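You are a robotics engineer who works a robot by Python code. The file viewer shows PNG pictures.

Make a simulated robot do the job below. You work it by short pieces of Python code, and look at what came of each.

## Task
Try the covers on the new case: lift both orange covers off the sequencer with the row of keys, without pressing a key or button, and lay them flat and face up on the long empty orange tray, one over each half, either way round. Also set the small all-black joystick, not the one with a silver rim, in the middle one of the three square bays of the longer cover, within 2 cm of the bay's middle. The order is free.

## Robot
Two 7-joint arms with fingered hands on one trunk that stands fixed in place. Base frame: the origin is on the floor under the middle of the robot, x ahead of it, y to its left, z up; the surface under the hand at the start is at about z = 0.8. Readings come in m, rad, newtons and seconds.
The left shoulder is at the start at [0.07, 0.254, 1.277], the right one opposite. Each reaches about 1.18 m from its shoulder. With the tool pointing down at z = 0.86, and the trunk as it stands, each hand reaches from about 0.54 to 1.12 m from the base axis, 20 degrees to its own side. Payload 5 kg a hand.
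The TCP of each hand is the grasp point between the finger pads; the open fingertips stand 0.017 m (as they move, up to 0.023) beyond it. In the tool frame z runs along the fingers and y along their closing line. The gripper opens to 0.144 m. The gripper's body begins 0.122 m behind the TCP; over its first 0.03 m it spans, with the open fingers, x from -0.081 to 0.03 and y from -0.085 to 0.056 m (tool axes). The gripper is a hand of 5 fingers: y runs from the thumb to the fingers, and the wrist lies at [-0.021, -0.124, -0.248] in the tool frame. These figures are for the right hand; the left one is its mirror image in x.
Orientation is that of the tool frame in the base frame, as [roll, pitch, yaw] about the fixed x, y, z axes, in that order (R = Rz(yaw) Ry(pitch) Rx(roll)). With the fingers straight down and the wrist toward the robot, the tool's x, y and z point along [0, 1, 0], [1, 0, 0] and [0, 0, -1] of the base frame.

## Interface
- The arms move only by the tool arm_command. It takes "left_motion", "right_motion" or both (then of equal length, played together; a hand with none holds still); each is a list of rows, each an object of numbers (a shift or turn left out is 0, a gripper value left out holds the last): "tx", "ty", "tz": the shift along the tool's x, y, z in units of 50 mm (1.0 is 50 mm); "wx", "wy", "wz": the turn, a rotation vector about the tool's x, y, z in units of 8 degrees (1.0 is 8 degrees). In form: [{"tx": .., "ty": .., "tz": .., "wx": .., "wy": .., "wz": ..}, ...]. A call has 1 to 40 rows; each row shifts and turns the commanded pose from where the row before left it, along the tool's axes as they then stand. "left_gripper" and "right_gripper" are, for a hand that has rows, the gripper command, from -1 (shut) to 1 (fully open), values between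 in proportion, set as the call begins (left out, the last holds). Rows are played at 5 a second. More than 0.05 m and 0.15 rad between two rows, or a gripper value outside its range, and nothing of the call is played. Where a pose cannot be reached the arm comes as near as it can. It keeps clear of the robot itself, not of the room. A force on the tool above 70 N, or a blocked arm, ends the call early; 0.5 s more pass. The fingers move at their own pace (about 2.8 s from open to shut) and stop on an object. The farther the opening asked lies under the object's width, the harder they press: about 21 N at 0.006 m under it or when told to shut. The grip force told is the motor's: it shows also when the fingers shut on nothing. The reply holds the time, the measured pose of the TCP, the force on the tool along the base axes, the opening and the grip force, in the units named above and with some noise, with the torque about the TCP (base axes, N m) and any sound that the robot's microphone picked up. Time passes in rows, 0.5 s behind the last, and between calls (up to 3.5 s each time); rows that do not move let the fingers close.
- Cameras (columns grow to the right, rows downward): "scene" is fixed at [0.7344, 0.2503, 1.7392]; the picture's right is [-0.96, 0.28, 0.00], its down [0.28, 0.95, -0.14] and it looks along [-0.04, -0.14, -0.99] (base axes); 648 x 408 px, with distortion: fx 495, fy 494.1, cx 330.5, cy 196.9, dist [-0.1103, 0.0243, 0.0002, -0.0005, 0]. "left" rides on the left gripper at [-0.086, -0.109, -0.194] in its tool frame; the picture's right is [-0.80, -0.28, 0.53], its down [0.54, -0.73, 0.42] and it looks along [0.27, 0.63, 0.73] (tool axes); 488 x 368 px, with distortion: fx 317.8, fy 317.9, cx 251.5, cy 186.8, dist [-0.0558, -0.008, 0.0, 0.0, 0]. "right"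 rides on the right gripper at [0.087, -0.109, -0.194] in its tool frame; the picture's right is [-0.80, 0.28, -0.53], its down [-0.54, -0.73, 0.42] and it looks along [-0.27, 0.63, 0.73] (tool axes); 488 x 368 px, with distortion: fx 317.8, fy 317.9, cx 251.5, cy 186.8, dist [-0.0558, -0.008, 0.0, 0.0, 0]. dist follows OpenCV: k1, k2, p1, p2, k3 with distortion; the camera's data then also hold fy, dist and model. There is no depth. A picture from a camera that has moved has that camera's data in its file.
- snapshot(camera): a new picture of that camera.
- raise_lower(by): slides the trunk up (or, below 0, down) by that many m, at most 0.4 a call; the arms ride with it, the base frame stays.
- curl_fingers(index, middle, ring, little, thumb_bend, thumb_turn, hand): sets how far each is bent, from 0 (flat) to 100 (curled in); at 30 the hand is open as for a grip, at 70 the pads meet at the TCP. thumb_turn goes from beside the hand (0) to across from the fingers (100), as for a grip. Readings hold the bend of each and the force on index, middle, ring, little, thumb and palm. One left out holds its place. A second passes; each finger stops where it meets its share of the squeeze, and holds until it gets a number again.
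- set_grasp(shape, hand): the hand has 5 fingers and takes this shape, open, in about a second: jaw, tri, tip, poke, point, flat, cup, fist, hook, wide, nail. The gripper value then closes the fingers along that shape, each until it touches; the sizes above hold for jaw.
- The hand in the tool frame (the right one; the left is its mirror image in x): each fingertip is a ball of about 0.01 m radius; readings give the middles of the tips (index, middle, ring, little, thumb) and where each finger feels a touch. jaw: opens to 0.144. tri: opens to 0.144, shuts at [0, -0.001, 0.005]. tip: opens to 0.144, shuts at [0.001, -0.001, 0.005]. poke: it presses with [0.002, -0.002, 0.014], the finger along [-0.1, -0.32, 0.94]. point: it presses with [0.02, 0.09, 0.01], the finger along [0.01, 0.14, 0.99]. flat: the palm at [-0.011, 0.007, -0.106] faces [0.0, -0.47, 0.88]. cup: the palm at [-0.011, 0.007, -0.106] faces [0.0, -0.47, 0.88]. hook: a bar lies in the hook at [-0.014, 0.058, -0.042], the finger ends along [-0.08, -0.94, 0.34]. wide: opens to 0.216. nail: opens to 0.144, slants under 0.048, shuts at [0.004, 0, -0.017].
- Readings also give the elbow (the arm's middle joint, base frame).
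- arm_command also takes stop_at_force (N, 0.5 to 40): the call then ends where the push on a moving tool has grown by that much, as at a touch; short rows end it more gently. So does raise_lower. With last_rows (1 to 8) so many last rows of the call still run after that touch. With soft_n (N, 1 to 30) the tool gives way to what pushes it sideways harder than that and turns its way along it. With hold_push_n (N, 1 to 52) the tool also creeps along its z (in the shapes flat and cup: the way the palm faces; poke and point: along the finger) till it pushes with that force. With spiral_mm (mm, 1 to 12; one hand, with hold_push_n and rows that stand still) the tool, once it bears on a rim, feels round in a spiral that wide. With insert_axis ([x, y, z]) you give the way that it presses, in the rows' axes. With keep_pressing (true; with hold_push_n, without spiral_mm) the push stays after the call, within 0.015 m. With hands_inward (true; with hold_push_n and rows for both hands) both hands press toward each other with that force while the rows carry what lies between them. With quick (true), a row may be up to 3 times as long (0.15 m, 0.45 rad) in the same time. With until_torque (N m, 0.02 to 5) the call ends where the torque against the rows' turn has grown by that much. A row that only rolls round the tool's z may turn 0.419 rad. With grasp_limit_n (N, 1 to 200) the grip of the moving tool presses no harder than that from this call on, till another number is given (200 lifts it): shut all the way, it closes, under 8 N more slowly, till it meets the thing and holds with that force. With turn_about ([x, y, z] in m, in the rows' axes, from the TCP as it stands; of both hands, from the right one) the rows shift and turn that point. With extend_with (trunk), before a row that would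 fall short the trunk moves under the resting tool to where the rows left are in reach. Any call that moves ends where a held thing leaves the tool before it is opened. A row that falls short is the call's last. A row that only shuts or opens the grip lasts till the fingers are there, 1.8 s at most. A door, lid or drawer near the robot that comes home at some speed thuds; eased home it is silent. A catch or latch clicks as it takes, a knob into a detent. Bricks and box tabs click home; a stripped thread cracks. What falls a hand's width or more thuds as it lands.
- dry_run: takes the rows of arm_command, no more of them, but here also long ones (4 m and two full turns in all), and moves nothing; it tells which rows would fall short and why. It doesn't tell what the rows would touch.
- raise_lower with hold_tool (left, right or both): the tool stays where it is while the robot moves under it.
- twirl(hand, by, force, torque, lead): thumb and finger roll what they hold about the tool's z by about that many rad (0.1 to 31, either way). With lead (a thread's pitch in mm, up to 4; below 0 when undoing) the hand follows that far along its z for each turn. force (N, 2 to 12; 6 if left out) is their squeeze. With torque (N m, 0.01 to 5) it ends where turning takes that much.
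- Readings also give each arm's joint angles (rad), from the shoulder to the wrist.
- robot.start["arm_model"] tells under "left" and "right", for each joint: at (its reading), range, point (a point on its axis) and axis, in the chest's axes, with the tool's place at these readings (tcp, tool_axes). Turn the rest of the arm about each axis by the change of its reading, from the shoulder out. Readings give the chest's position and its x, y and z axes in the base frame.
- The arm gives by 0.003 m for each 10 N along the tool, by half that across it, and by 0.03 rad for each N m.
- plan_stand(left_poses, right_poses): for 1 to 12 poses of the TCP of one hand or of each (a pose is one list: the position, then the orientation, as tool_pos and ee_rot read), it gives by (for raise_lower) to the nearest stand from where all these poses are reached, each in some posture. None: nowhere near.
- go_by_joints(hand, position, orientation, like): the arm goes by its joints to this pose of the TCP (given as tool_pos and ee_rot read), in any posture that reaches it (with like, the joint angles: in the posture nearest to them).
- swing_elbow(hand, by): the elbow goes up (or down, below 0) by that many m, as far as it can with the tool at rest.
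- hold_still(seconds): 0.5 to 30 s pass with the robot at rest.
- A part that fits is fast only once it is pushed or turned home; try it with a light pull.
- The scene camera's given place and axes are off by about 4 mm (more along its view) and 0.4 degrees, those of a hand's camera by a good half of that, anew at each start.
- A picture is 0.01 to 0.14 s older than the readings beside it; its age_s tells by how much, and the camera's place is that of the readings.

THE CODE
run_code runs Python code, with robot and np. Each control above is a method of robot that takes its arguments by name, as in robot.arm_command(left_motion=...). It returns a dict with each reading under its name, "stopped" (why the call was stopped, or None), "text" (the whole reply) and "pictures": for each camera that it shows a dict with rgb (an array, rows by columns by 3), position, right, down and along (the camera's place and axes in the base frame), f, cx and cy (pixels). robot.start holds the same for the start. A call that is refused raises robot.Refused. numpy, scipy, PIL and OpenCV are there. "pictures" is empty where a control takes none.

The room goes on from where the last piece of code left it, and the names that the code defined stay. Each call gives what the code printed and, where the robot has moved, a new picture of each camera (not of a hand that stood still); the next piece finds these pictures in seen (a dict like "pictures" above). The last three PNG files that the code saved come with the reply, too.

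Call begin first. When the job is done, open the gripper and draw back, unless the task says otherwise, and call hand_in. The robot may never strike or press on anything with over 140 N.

Request:
begin()

```text
The code runs in /workdir/runs/start0.
clock: 0.0
left_tool_pos: [0.6263, 0.4428, 1.0718]
left_ee_rot: [-3.139, 0.001, 1.572]
left_force: [0.0, -0.6, 0.4]
left_ft_torque: [0.0, -0.01, 0.01]
left_opening: 0.1435
left_gripper_force: 0.0
left_shape: jaw
left_bend: [30.0, 30.0, 30.0, 30.0, 30.0, 97.0]
left_finger forces: [0.0, 0.1, 0.0, 0.0, 0.0, 0.1]
left_fingertips: [[-0.0089, 0.0817, 0.0051], [0.0161, 0.0817, 0.0062], [0.0392, 0.0825, -0.0002], [0.0606, 0.0802, -0.0258], [0.0, -0.0836, 0.0033]]
left_joint angles: [0.415, 1.009, 0.005, 2.19, 0.977, -1.686, 0.513]
left_elbow: [0.2029, 0.6512, 1.0638]
right_tool_pos: [0.8315, -0.0805, 1.0856]
right_ee_rot: [-3.141, 0.002, 1.571]
right_force: [-0.1, 0.9, -1.2]
right_ft_torque: [-0.01, 0.02, -0.01]
right_opening: 0.1438
right_gripper_force: 0.0
right_shape: jaw
right_bend: [30.0, 30.0, 30.0, 30.0, 30.0, 97.0]
right_finger forces: [0.0, 0.0, 0.1, 0.1, 0.0, 0.0]
right_fingertips: [[0.0092, 0.0808, 0.0054], [-0.0161, 0.0818, 0.0057], [-0.0381, 0.0836, 0.0002], [-0.0614, 0.0803, -0.0267], [-0.0001, -0.0842, 0.0025]]
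right_joint angles: [1.086, 0.328, -0.731, 1.688, 0.538, -1.791, 0.75]
right_elbow: [0.4801, -0.3792, 1.0931]
trunk travel left (down, up): [-0.375, 0.565]
chest position: [0.0074, 0.0019, 1.2768]
chest axes: [[1.0, -0.0002, -0.0055], [0.0002, 1.0, -0.0017], [0.0055, 0.0017, 1.0]]
at 0 s; pictures: scene, right, left
```

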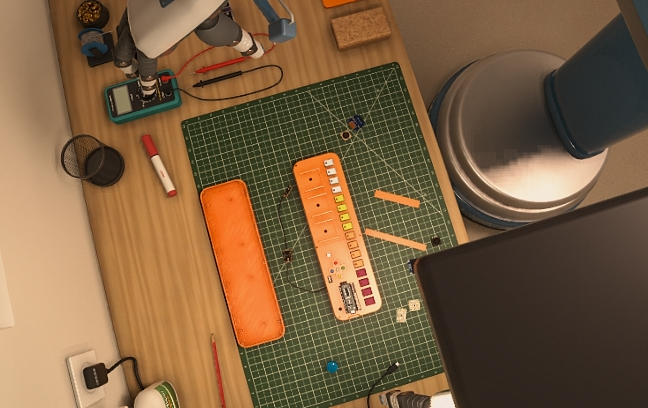

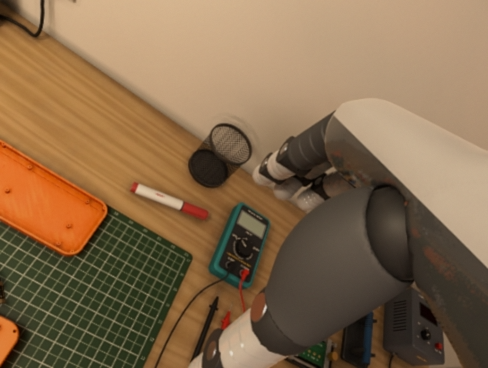

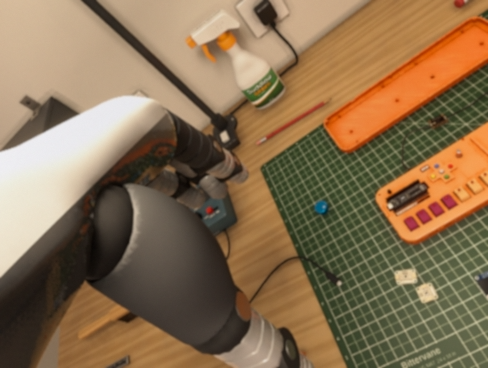

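```python
import numpy as np, cv2
from PIL import Image
print(robot.start.keys())
P=robot.start['pictures']
for k,v in P.items():
    print(k,{a:(b if a!='rgb' else b.shape) for a,b in v.items()})
def crop(img,box,s,name):
    x0,y0,x1,y1=box
    im=Image.fromarray(img[y0:y1,x0:x1]).resize(((x1-x0)*s,(y1-y0)*s),Image.LANCZOS); im.save(name)
crop(P['scene']['rgb'],(180,90,460,390),4,'a.png')
crop(P['scene']['rgb'],(270,140,400,330),7,'b.png')
crop(P['left']['rgb'],(288,0,488,330),4,'c.png')
print(robot.start['arm_model'])
```

```text
dict_keys(['stopped', 'text', 'clock', 'left_tool_pos', 'left_ee_rot', 'left_force', 'left_ft_torque', 'left_opening', 'left_gripper_force', 'left_shape', 'left_bend', 'left_finger forces', 'left_fingertips', 'left_joint angles', 'left_elbow', 'right_tool_pos', 'right_ee_rot', 'right_force', 'right_ft_torque', 'right_opening', 'right_gripper_force', 'right_shape', 'right_bend', 'right_finger forces', 'right_fingertips', 'right_joint angles', 'right_elbow', 'trunk travel left (down, up)', 'chest position', 'chest axes', 'pictures', 'arm_model'])
scene {'position': array([0.7344, 0.2503, 1.7392]), 'right': array([-0.9604,  0.2785,  0.    ]), 'down': array([ 0.2757,  0.9507, -0.1418]), 'along': array([-0.0395, -0.1362, -0.9899]), 'f': 495.0, 'cx': 330.5, 'cy': 196.9, 'fy': 494.1, 'dist': array([-0.1103,  0.0243,  0.0002, -0.0005,  0.    ]), 'model': 'radial', 'age_s': 0.048, 'rgb': (408, 648, 3)}
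right {'position': array([0.7231, 0.0055, 1.2809]), 'right': array([ 0.2847, -0.7962,  0.5337]), 'down': array([-0.7272, -0.5423, -0.421 ]), 'along': array([ 0.6247, -0.2682, -0.7334]), 'f': 317.8, 'cx': 251.5, 'cy': 186.8, 'fy': 317.9, 'dist': array([-0.0558, -0.008 ,  0.    ,  0.    ,  0.    ]), 'model': 'radial', 'age_s': 0.046, 'rgb': (368, 488, 3)}
left {'position': array([0.5174, 0.3558, 1.2645]), 'right': array([-0.2842, -0.7959, -0.5347]), 'down': array([-0.7256,  0.543 , -0.4226]), 'along': array([ 0.6266,  0.2678, -0.7318]), 'f': 317.8, 'cx': 251.5, 'cy': 186.8, 'fy': 317.9, 'dist': array([-0.0558, -0.008 ,  0.    ,  0.    ,  0.    ]), 'model': 'radial', 'age_s': 0.036, 'rgb': (368, 488, 3)}
{'left': {'at': [0.41574, 1.0081, 0.00489, 2.19021, 0.97738, -1.68669, 0.51382], 'range': [[-1.15192, 2.96706], [-0.40143, 2.56563], [-2.56563, 2.56563], [0.03491, 2.51327], [-2.86234, 2.86234], [-2.00713, 2.00713], [-3.00197, 3.00197]], 'point': [[0.063, 0.1695, 0.0011], [0.063, 0.2515, 0.0012], [0.0936, 0.3704, -0.0669], [0.1971, 0.6478, -0.2114], [0.307, 0.6044, -0.1315], [0.4876, 0.4604, 0.05], [0.5212, 0.4606, 0.0064]], 'axis': [[0.0, -1.0, -0.0017], [0.9126, -0.0007, 0.4089], [-0.2181, -0.8467, 0.4854], [0.3503, -0.5321, -0.7708], [-0.615, 0.4899, -0.6178], [-0.3897, -0.87, -0.302], [-0.6097, -0.002, 0.7927]], 'slides': [False, False, False, False, False, False, False], 'tcp': [0.6144, 0.4398, -0.197], 'tool_axes': [[0.0002, 1.0, 0.0027], [1.0, -0.0002, 0.0099], [0.0099, 0.0027, -0.9999]]}, 'right': {'at': [1.08594, 0.3283, -0.73094, 1.68826, 0.53756, -1.79158, 0.75102], 'range': [[-1.15192, 2.96706], [-0.40143, 2.56563], [-2.56563, 2.56563], [0.03491, 2.51327], [-2.86234, 2.86234], [-2.00713, 2.00713], [-3.00197, 3.00197]], 'point': [[0.063, -0.1739, 0.0005], [0.063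, -0.2559, 0.0004], [0.1809, -0.3011, -0.061], [0.4749, -0.3843, -0.1844], [0.5661, -0.3011, -0.1131], [0.6931, -0.1059, 0.0661], [0.7266, -0.1058, 0.0225]], 'axis': [[0.0, -1.0, -0.0017], [-0.4612, 0.0015, -0.8873], [0.8399, -0.3217, -0.4371], [0.0949, -0.706, 0.7019], [0.4322, 0.6643, 0.6098], [0.5407, -0.7321, 0.4144], [0.6096, 0.0015, -0.7927]], 'slides': [False, False, False, False, False, False, False], 'tcp': [0.8198, -0.0841, -0.1809], 'tool_axes': [[0.0003, 1.0, 0.0021], [1.0, -0.0003, 0.0097], [0.0097, 0.0021, -1.0]]}}
at 0 s; pictures: a.png, b.png, c.png
```

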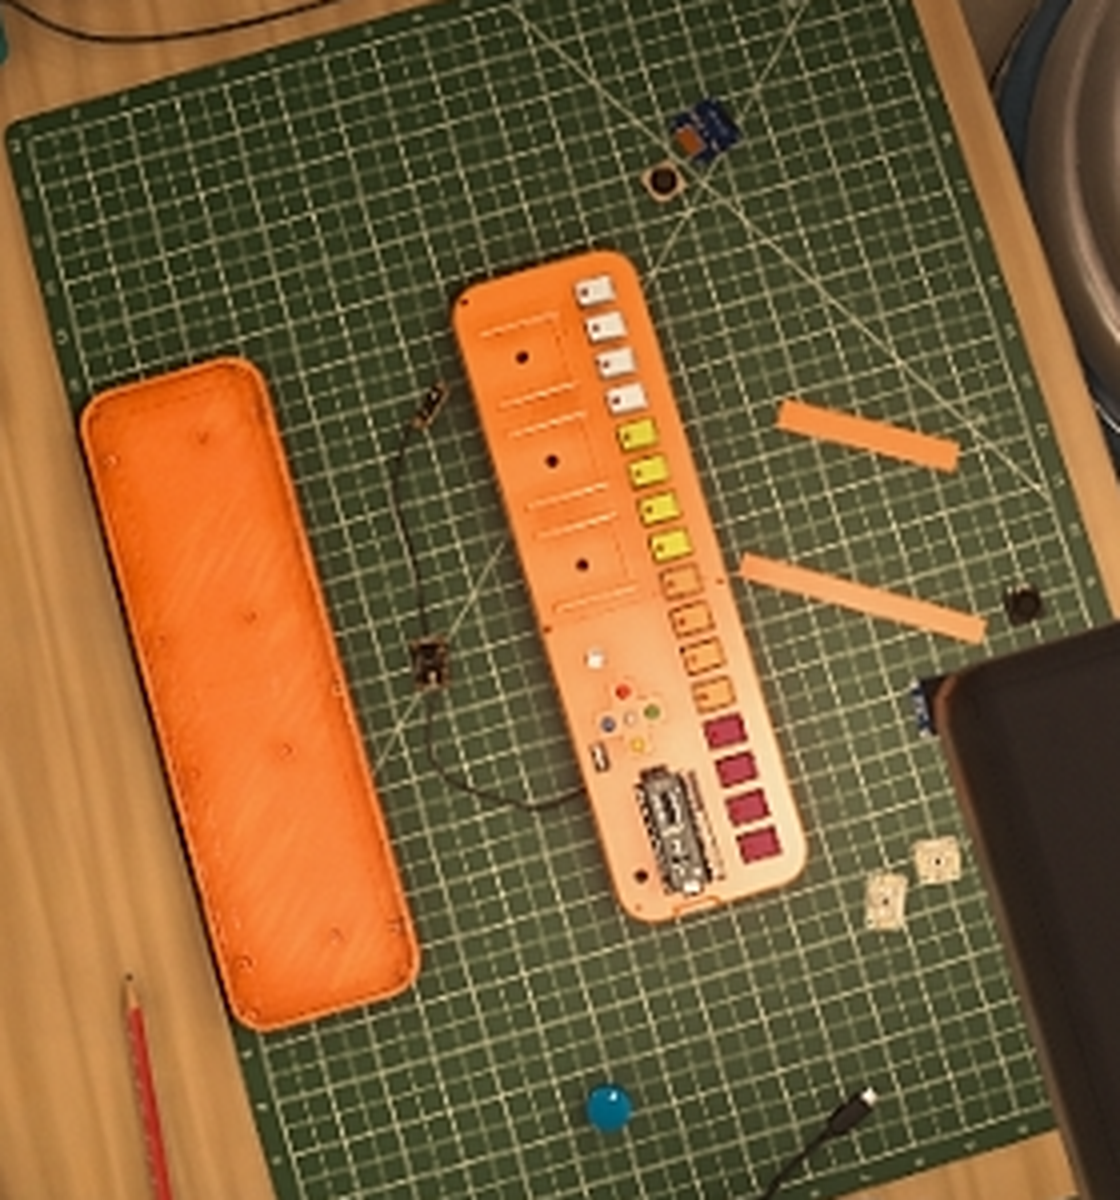

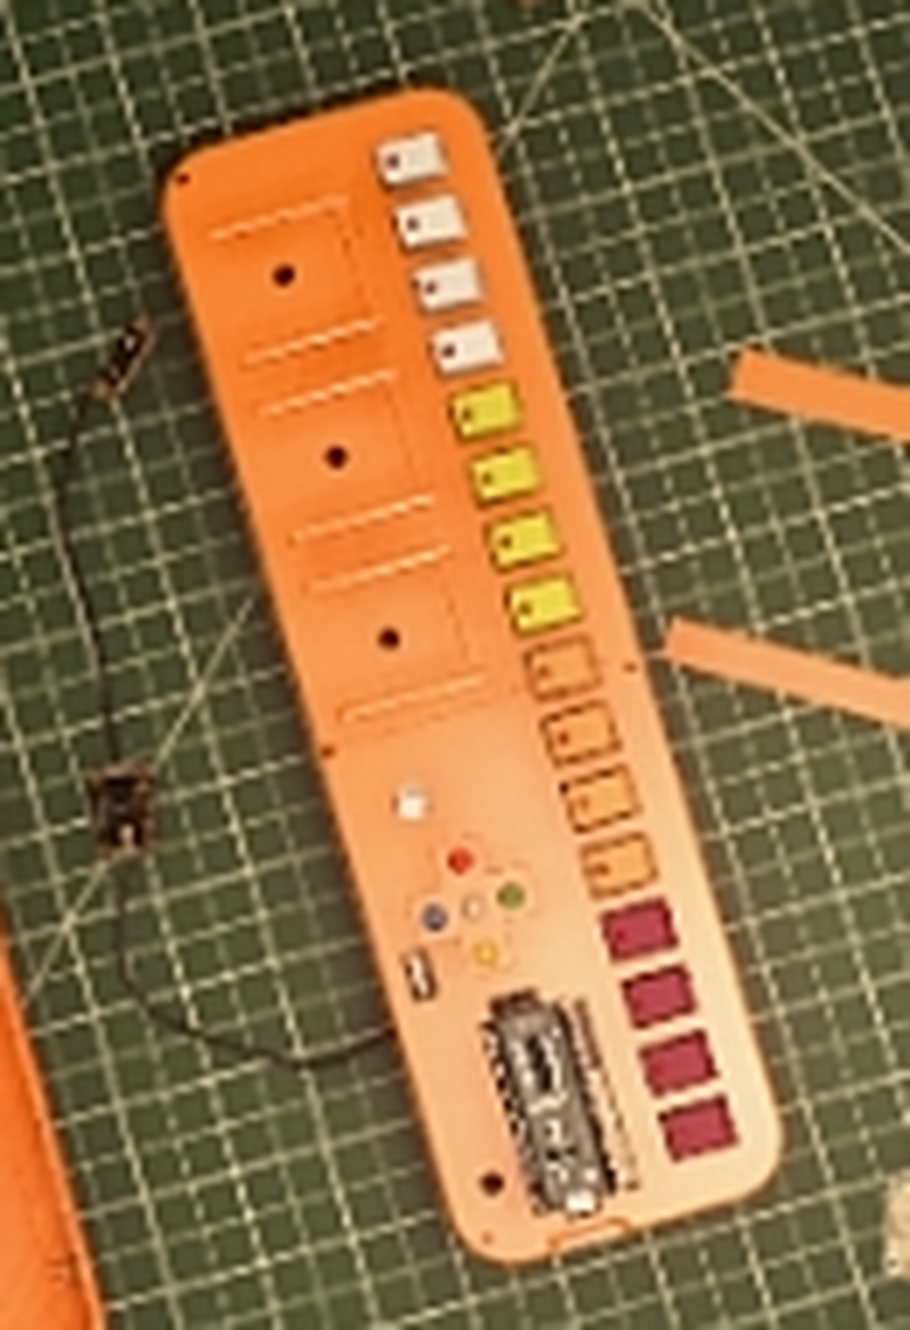

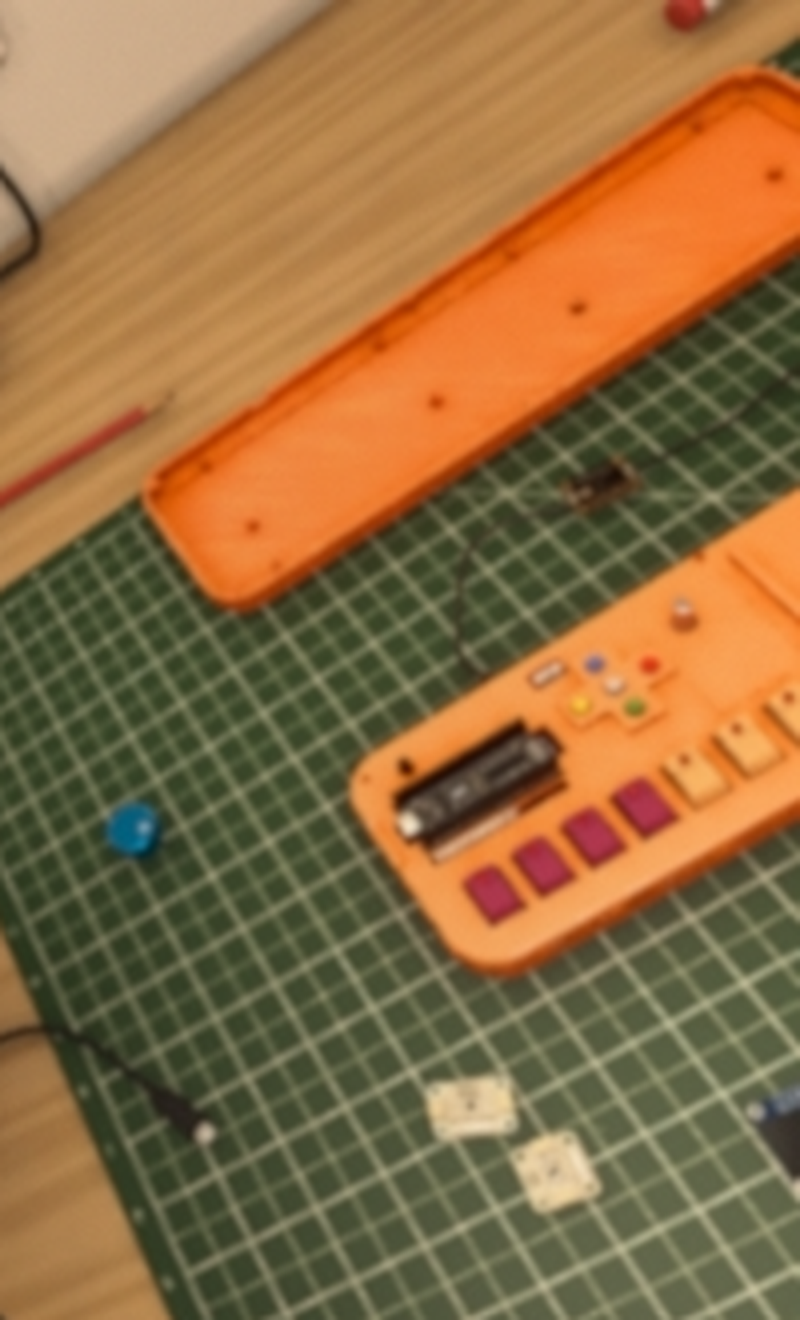

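```python
from scipy.spatial.transform import Rotation as Rot
np.set_printoptions(precision=4,suppress=True,linewidth=150)
def K(c): return np.array([[c['f'],0,c['cx']],[0,c['fy'],c['cy']],[0,0,1.]])
def RC(c): return np.array([c['right'],c['down'],c['along']])
def ray(c,uv):
    p=cv2.undistortPointsIter(np.array(uv,float).reshape(-1,1,2),K(c),np.array(c['dist']),None,None,(3,50,1e-9)).reshape(-1,2)
    d=np.c_[p,np.ones(len(p))]@RC(c)
    return d/np.linalg.norm(d,axis=1)[:,None]
def bp(c,uv,z):
    d=ray(c,uv); t=(z-c['position'][2])/d[:,2]
    return (c['position']+d*t[:,None]).squeeze()
def proj(c,X):
    X=np.array(X,float).reshape(-1,3)
    Xc=(X-c['position'])@RC(c).T
    uv,_=cv2.projectPoints(Xc,np.zeros(3),np.zeros(3),K(c),np.array(c['dist']))
    return uv.reshape(-1,2).squeeze()
def tri(obs):
    A=np.zeros((3,3));b=np.zeros(3)
    for c,uv in obs:
        d=ray(c,uv)[0];M=np.eye(3)-np.outer(d,d);A+=M;b+=M@c['position']
    X=np.linalg.solve(A,b)
    return X,[np.round(proj(c,X)-uv,1) for c,uv in obs]
S0=P['scene'];L0=P['left'];R0=P['right']
def A(u,v): return (180+(u+.5)/4-.5,90+(v+.5)/4-.5)
def C(u,v): return (288+(u+.5)/4-.5,(v+.5)/4-.5)
print('blue',tri([(S0,A(608,1107)),(L0,C(133,828))]))
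print('red btn',tri([(S0,A(623,691)),(L0,C(650,664))]))
print('hole',tri([(S0,A(641,877)),(L0,C(405,766))]))
print('key',tri([(S0,A(759,843)),(L0,C(493,893))]))
print('tray post',tri([(S0,A(337,935)),(L0,C(252,526))]))
print('tray post',tri([(S0,A(287,748)),(L0,C(436,402))]))
print('wh',tri([(S0,A(886,902)),(L0,C(471,1104))]))
print('wh',tri([(S0,A(937,861)),(L0,C(555,1169))]))
print('usb',tri([(S0,A(869,1097)),(L0,C(204,1132))]))
print('pencil',tri([(S0,A(129,977)),(L0,C(170,397))]))
for n,uv in dict(j1=(663,181),j2=(1023,604),s1=(452,295),s2=(622,245),s3=(815,885),s4=(632,930),t1=(75,395),t2=(255,350),t3=(428,985),t4=(240,1040),bay=(552,461)).items():
    print(n,bp(S0,A(*uv),0.81))
```

```text
blue (array([0.7822, 0.4218, 0.8183]), [array([-0.1, -0.6]), array([-0.6,  0.3])])
red btn (array([0.7224, 0.2421, 0.8326]), [array([ 0.2, -1. ]), array([-1.5,  0.2])])
hole (array([0.7383, 0.3249, 0.8298]), [array([ 0., -1.]), array([-1.2,  0.3])])
key (array([0.6828, 0.3259, 0.8283]), [array([ 0. , -0.7]), array([-1. ,  0.2])])
tray post (array([0.8802, 0.314 , 0.8148]), [array([ 0. , -0.4]), array([-0.4,  0.2])])
tray post (array([0.8796, 0.2252, 0.8157]), [array([ 0.1, -0.4]), array([-0.4,  0.2])])
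wh (array([0.6326, 0.3698, 0.8069]), [array([-0. , -1.1]), array([-1.5,  0.3])])
wh (array([0.6039, 0.3587, 0.8052]), [array([ 0. , -1.1]), array([-1.7,  0.2])])
usb (array([0.6663, 0.4538, 0.8056]), [array([-0.2, -0.6]), array([-0.7,  0.3])])
pencil (array([0.9793, 0.3067, 0.8094]), [array([ 0. , -0.5]), array([-0.4,  0.2])])
j1 [0.6358 0.0138 0.81  ]
j2 [0.5308 0.2575 0.81  ]
s1 [0.7489 0.0398 0.81  ]
s2 [0.6638 0.0389 0.81  ]
s3 [0.6628 0.3544 0.81  ]
s4 [0.7497 0.3503 0.81  ]
t1 [0.9358 0.0361 0.81  ]
t2 [0.8468 0.0392 0.81  ]
t3 [0.8468 0.3484 0.81  ]
t4 [0.9371 0.3491 0.81  ]
bay [0.725  0.1303 0.81  ]
at 0 s; pictures: none, as the robot has not moved
```

```python
import time
last=dict(robot.start)
def upd(r):
    global last
    last.update({k:v for k,v in r.items()})
    return r
def pose(h,r=None):
    r=r or last
    return np.array(r[h+'_tool_pos'],float),Rot.from_euler('xyz',r[h+'_ee_rot']).as_matrix()
RD=np.array([[0,1,0],[1,0,0],[0,0,-1.]]).T
def Rz(a): return Rot.from_euler('z',a,degrees=True).as_matrix()
def Ry(a): return Rot.from_euler('y',a,degrees=True).as_matrix()
def Rx(a): return Rot.from_euler('x',a,degrees=True).as_matrix()
def mkrows(p0,R0,p1,R1,step=0.03,astep=0.1,nmin=1):
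    p1=np.array(p1,float)
    rv=Rot.from_matrix(R0.T@R1).as_rotvec()
    n=int(max(nmin,np.ceil(np.linalg.norm(p1-p0)/step),np.ceil(np.linalg.norm(rv)/astep)))
    rows=[];R=R0.copy();dR=Rot.from_rotvec(rv/n).as_matrix()
    for i in range(n):
        t=R.T@((p1-p0)/n)/0.05; w=rv/n/np.radians(8)
        rows.append(dict(tx=float(t[0]),ty=float(t[1]),tz=float(t[2]),wx=float(w[0]),wy=float(w[1]),wz=float(w[2])))
        R=R@dR
    return rows
Z=dict(tx=0.)
def show(h,r=None):
    r=r or last
    print(h,'pos',np.array(r[h+'_tool_pos']),'rot',np.array(r[h+'_ee_rot']),'F',r[h+'_force'],'T',r[h+'_ft_torque'],'open',r[h+'_opening'],'gf',r[h+'_gripper_force'],'ff',r[h+'_finger forces'],'stop',r.get('stopped'),'t',r.get('clock'))
    for l in r['text'].split('\n'):
        if any(w in l.lower() for w in ['sound','heard','click','thud','short','touch']): print('   >',l)
def goto(h,p,R=None,step=0.03,astep=0.1,grip=None,pad=1,dry=False,nmin=1,quiet=False,**kw):
    p0,R0=pose(h)
    if R is None: R=R0
    rows=mkrows(p0,R0,p,R,step,astep,nmin)+[Z]*pad
    if dry:
        r=robot.dry_run(**{h+'_motion':rows}); print(r['text']); return r
    a={h+'_motion':rows}
    if grip is not None: a[h+'_gripper']=grip
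    r=upd(robot.arm_command(**a,**kw))
    if not quiet: show(h)
    return r
def campose(h,p,R):
    s=1 if h=='right' else -1
    return p+R@np.array([0.087*s,-0.109,-0.194]), R@np.array([-0.27*s,0.63,0.73])
def snap(cam):
    r=robot.snapshot(camera=cam); return r['pictures'][cam]
def up(c,box=None,s=3,name='a.png'):
    img=c['rgb']
    if box is None: box=(0,0,img.shape[1],img.shape[0])
    crop(img,box,s,name)
r=upd(robot.hold_still(seconds=0.5)); print(r['text'])
goto('left',[0.62,0.28,0.95],RD,dry=True)
```

```text
clock: 0.5
left_tool_pos: [0.6261, 0.4431, 1.0717]
left_ee_rot: [-3.139, 0.003, 1.572]
left_force: [0.3, -0.1, 0.6]
left_mean force: [-0.18, 0.66, -0.24]
left_ft_torque: [0.04, -0.03, 0.02]
left_opening: 0.1435
left_gripper_force: 0.0
left_shape: jaw
left_bend: [30.0, 30.0, 30.0, 30.0, 30.0, 97.0]
left_finger forces: [0.0, 0.0, 0.0, 0.0, 0.0, 0.1]
left_fingertips: [[-0.0089, 0.0817, 0.0051], [0.0161, 0.0817, 0.0062], [0.0392, 0.0825, -0.0002], [0.0606, 0.0802, -0.0258], [0.0, -0.0836, 0.0033]]
left_joint angles: [0.415, 1.009, 0.005, 2.189, 0.979, -1.688, 0.513]
left_elbow: [0.2011, 0.6498, 1.0647]
right_tool_pos: [0.8312, -0.0808, 1.0853]
right_ee_rot: [-3.141, 0.002, 1.571]
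right_force: [0.1, 0.6, -0.2]
right_mean force: [-0.51, -0.08, 0.14]
right_ft_torque: [-0.01, -0.02, -0.01]
right_opening: 0.1438
right_gripper_force: 0.1
right_shape: jaw
right_bend: [30.0, 30.0, 30.0, 30.0, 30.0, 97.0]
right_finger forces: [0.0, 0.0, 0.1, 0.1, 0.0, 0.1]
right_fingertips: [[0.0092, 0.0808, 0.0054], [-0.0161, 0.0818, 0.0057], [-0.0381, 0.0836, 0.0002], [-0.0614, 0.0803, -0.0267], [-0.0001, -0.0842, 0.0025]]
right_joint angles: [1.086, 0.328, -0.731, 1.689, 0.538, -1.792, 0.75]
right_elbow: [0.4801, -0.3792, 1.0931]
trunk travel left (down, up): [-0.375, 0.565]
chest position: [0.0074, 0.002, 1.2767]
chest axes: [[1.0, 0.0, -0.0055], [0.0, 1.0, -0.0018], [0.0055, 0.0018, 1.0]]
every row is in reach
left fingertips at the last pose, as now bent (base frame): [[0.7, 0.271, 0.946], [0.701, 0.296, 0.945], [0.702, 0.318, 0.951], [0.699, 0.34, 0.977], [0.536, 0.28, 0.947]]
at 1 s; pictures: scene
```

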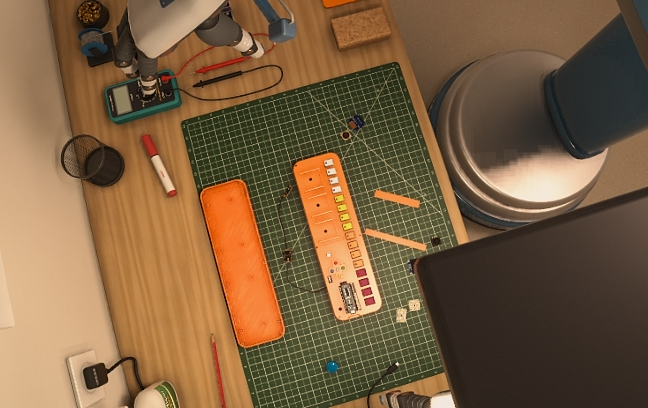

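```python
r=goto('left',[0.64,0.36,0.91],RD,pad=3)
L1=snap('left'); up(L1,s=3,name='a.png')
```

```text
left pos [0.6375 0.3608 0.9115] rot [-3.139  0.003  1.572] F [-1.0, -0.2, 0.4] T [0.03, 0.03, 0.02] open 0.1436 gf 0.2 ff [0.0, 0.1, 0.0, 0.0, 0.0, 0.0] stop None t 3.2
at 3 s; pictures: scene, left, a.png
```

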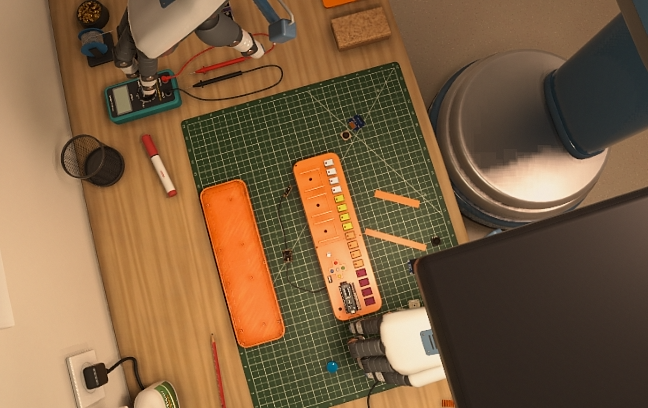

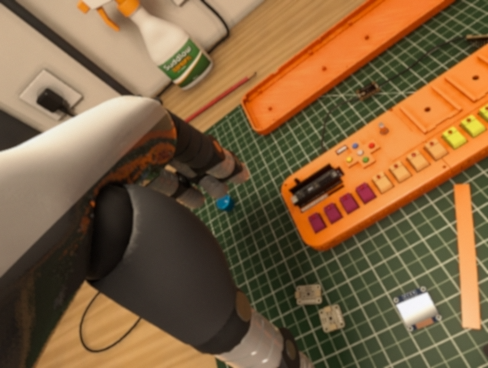

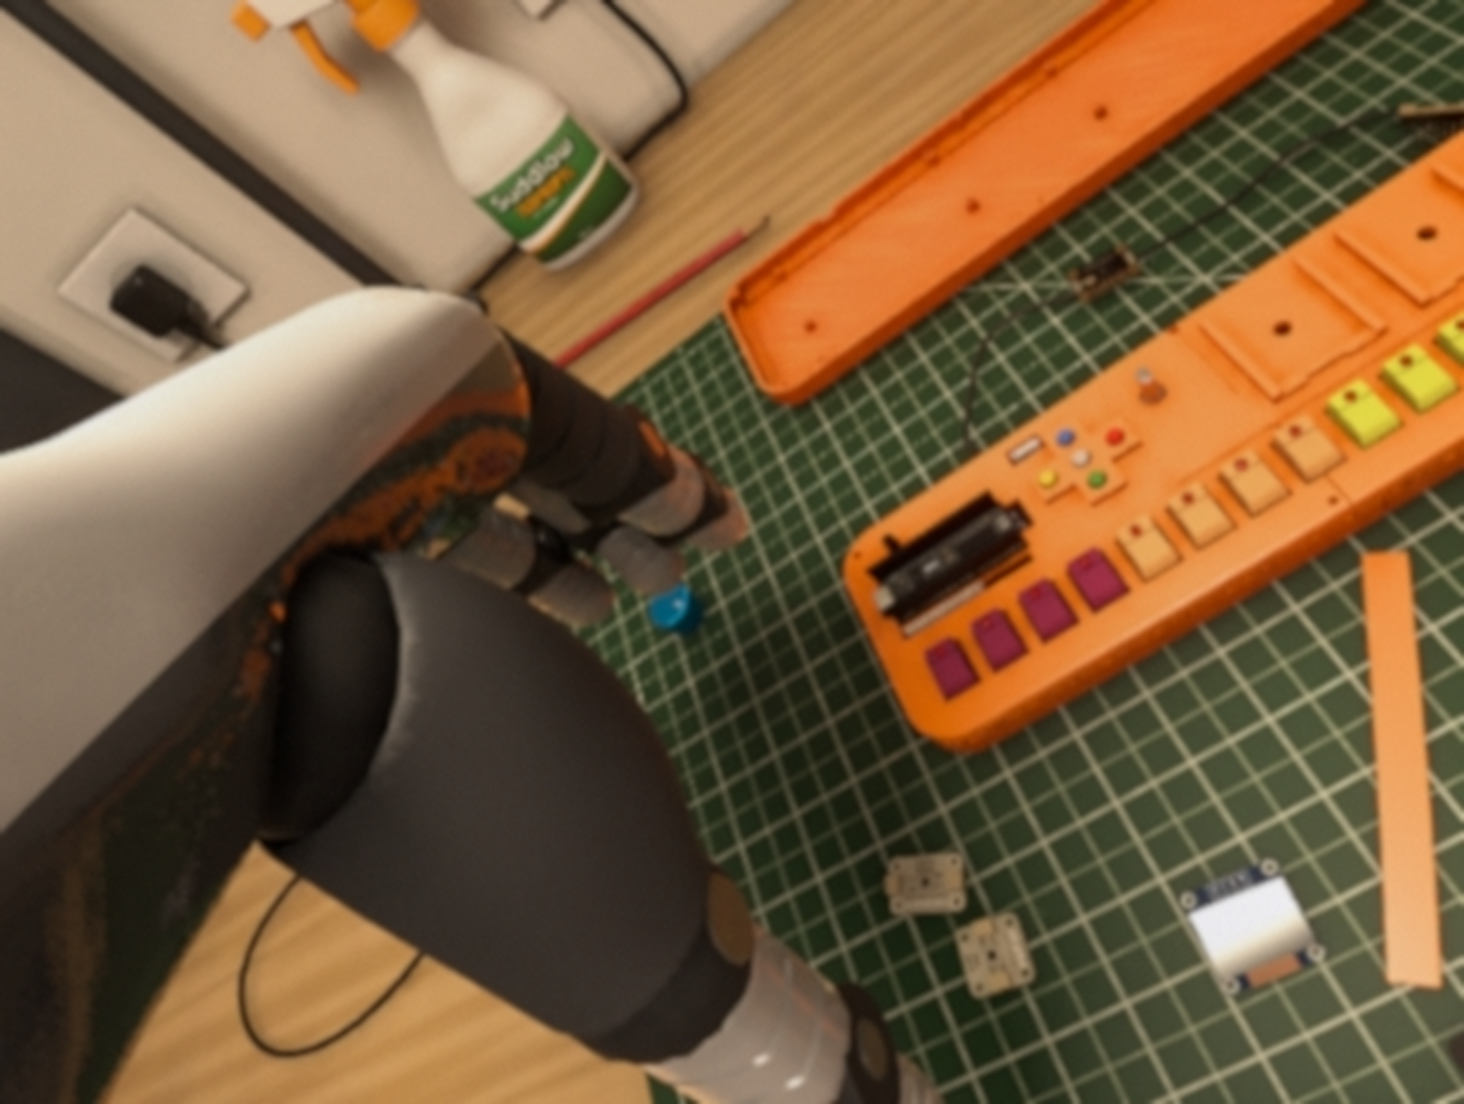

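```python
up(L1,(270,60,488,270),6,'a.png')
r=goto('left',[0.62,0.46,1.0],RD,pad=1)
r=goto('right',[0.66,-0.06,1.05],RD,pad=0)
r=goto('right',[0.64,0.0,0.91],RD,pad=3)
R1=snap('right'); up(R1,s=3,name='b.png')
```

```text
left pos [0.6213 0.4584 0.9999] rot [ 3.137 -0.003  1.568] F [0.0, -0.5, 0.7] T [0.01, 0.02, 0.05] open 0.1436 gf 0.2 ff [0.0, 0.0, 0.1, 0.0, 0.0, 0.0] stop None t 4.8
right pos [ 0.6587 -0.0596  1.0552] rot [-3.141  0.002  1.571] F [0.1, -0.1, -0.3] T [-0.01, -0.02, -0.02] open 0.1437 gf 0.0 ff [0.1, 0.0, 0.0, 0.0, 0.0, 0.0] stop None t 7.1
right pos [ 0.6385 -0.0013  0.9073] rot [-3.14  -0.002  1.569] F [0.6, -0.1, 0.0] T [0.0, 0.0, 0.0] open 0.1437 gf 0.1 ff [0.0, 0.0, 0.0, 0.1, 0.0, 0.0] stop None t 9.0
at 9 s; pictures: scene, right, left, a.png, b.png
```

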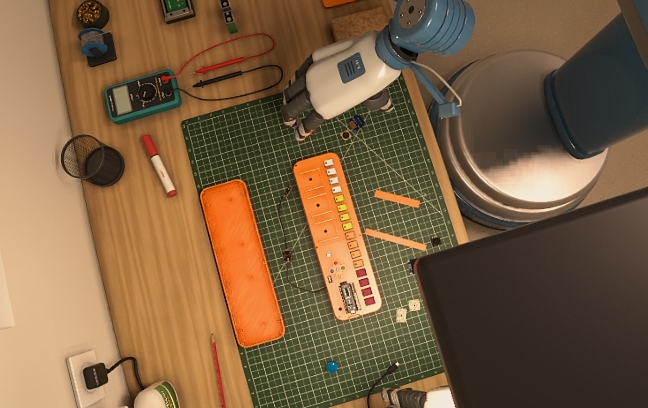

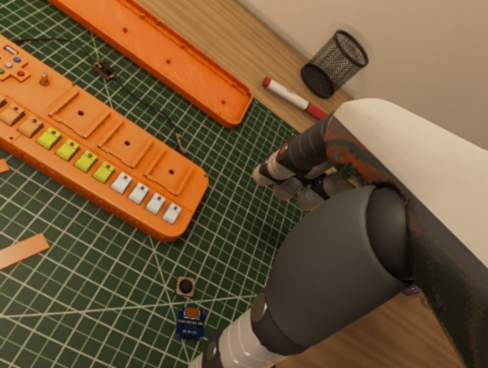

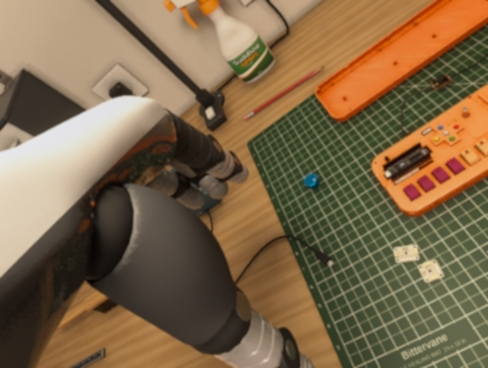

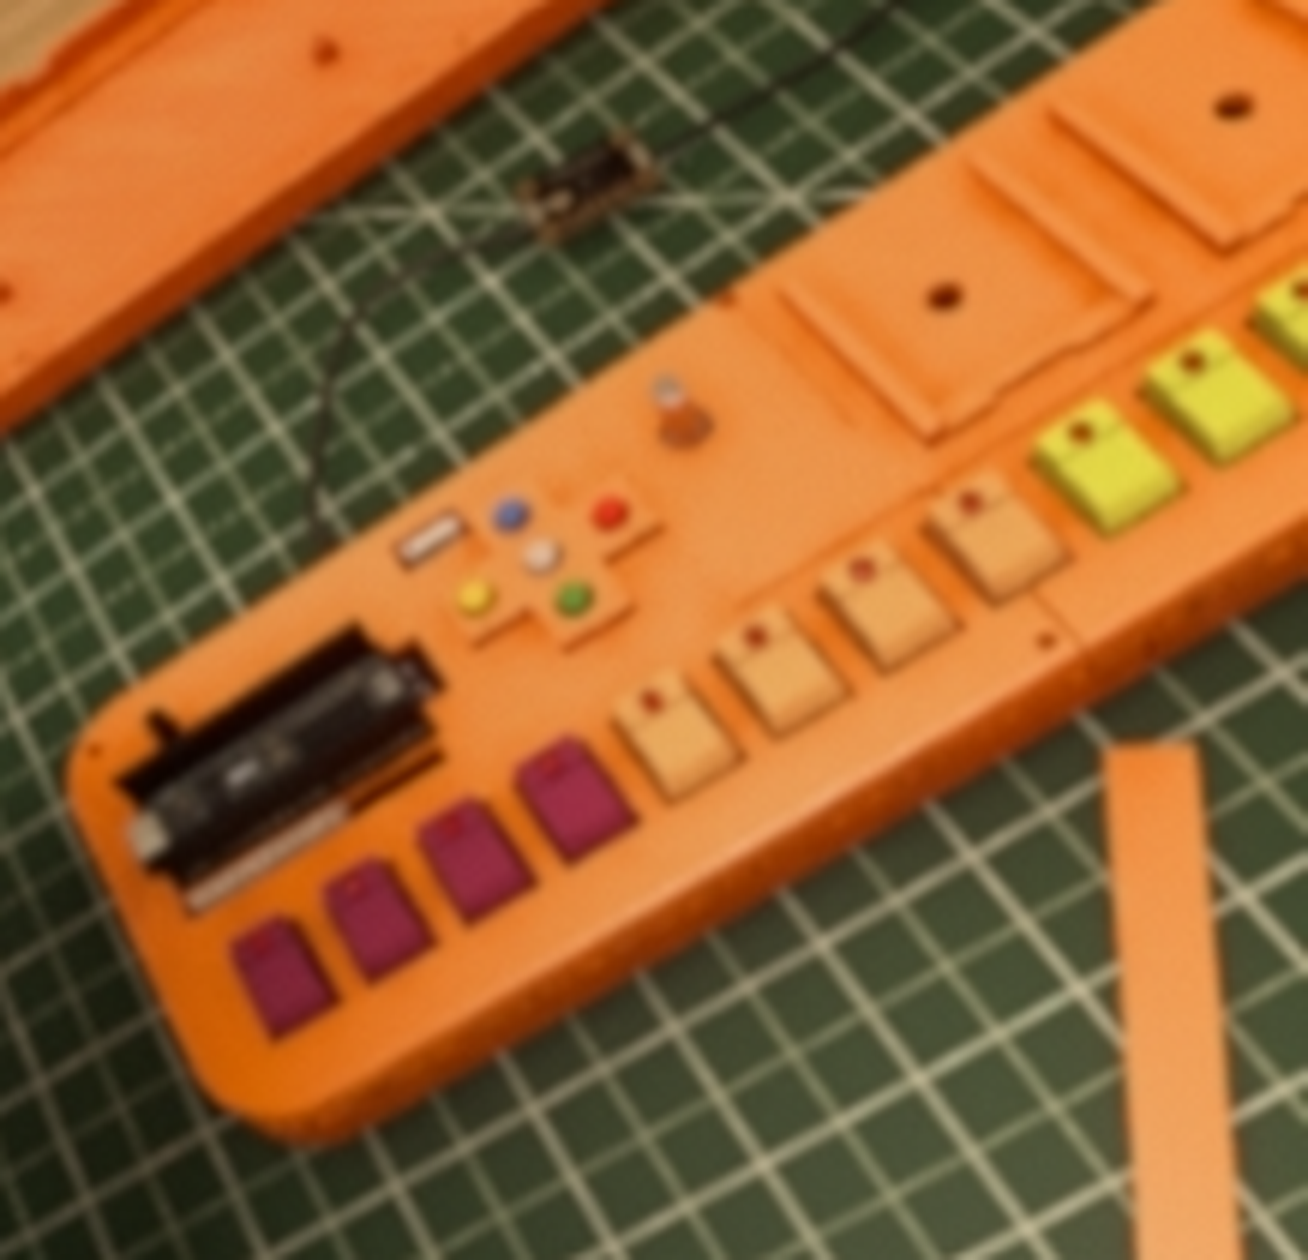

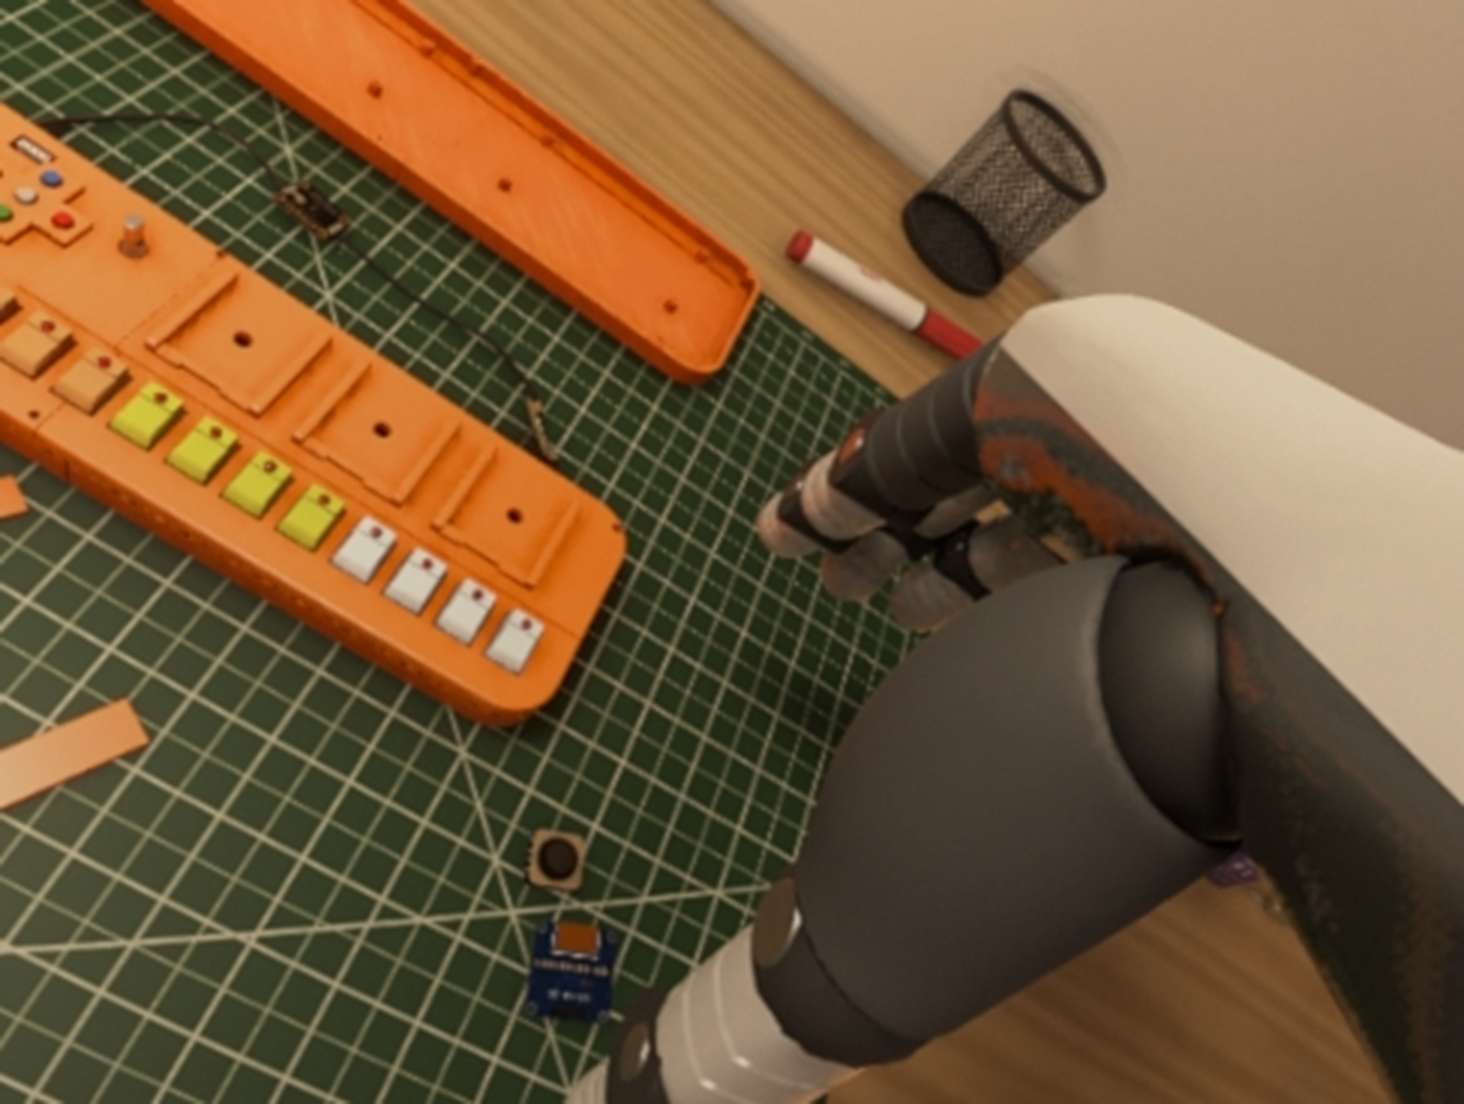

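```python
up(R1,(0,30,220,250),6,'a.png')
def enh(c,box,s,name,gamma=0.7):
    x0,y0,x1,y1=box
    im=c['rgb'][y0:y1,x0:x1].astype(np.float32)
    im=cv2.resize(im,None,fx=s,fy=s,interpolation=cv2.INTER_CUBIC)
    g=im[...,0]*0.5+im[...,1]*0.5
    lo=cv2.GaussianBlur(g,(0,0),s*4)
    o=np.clip(128+(g-lo)*5,0,255).astype(np.uint8)
    Image.fromarray(o).save(name)
enh(R1,(0,30,220,250),6,'b.png')
```

```text
at 9 s; pictures: a.png, b.png
```

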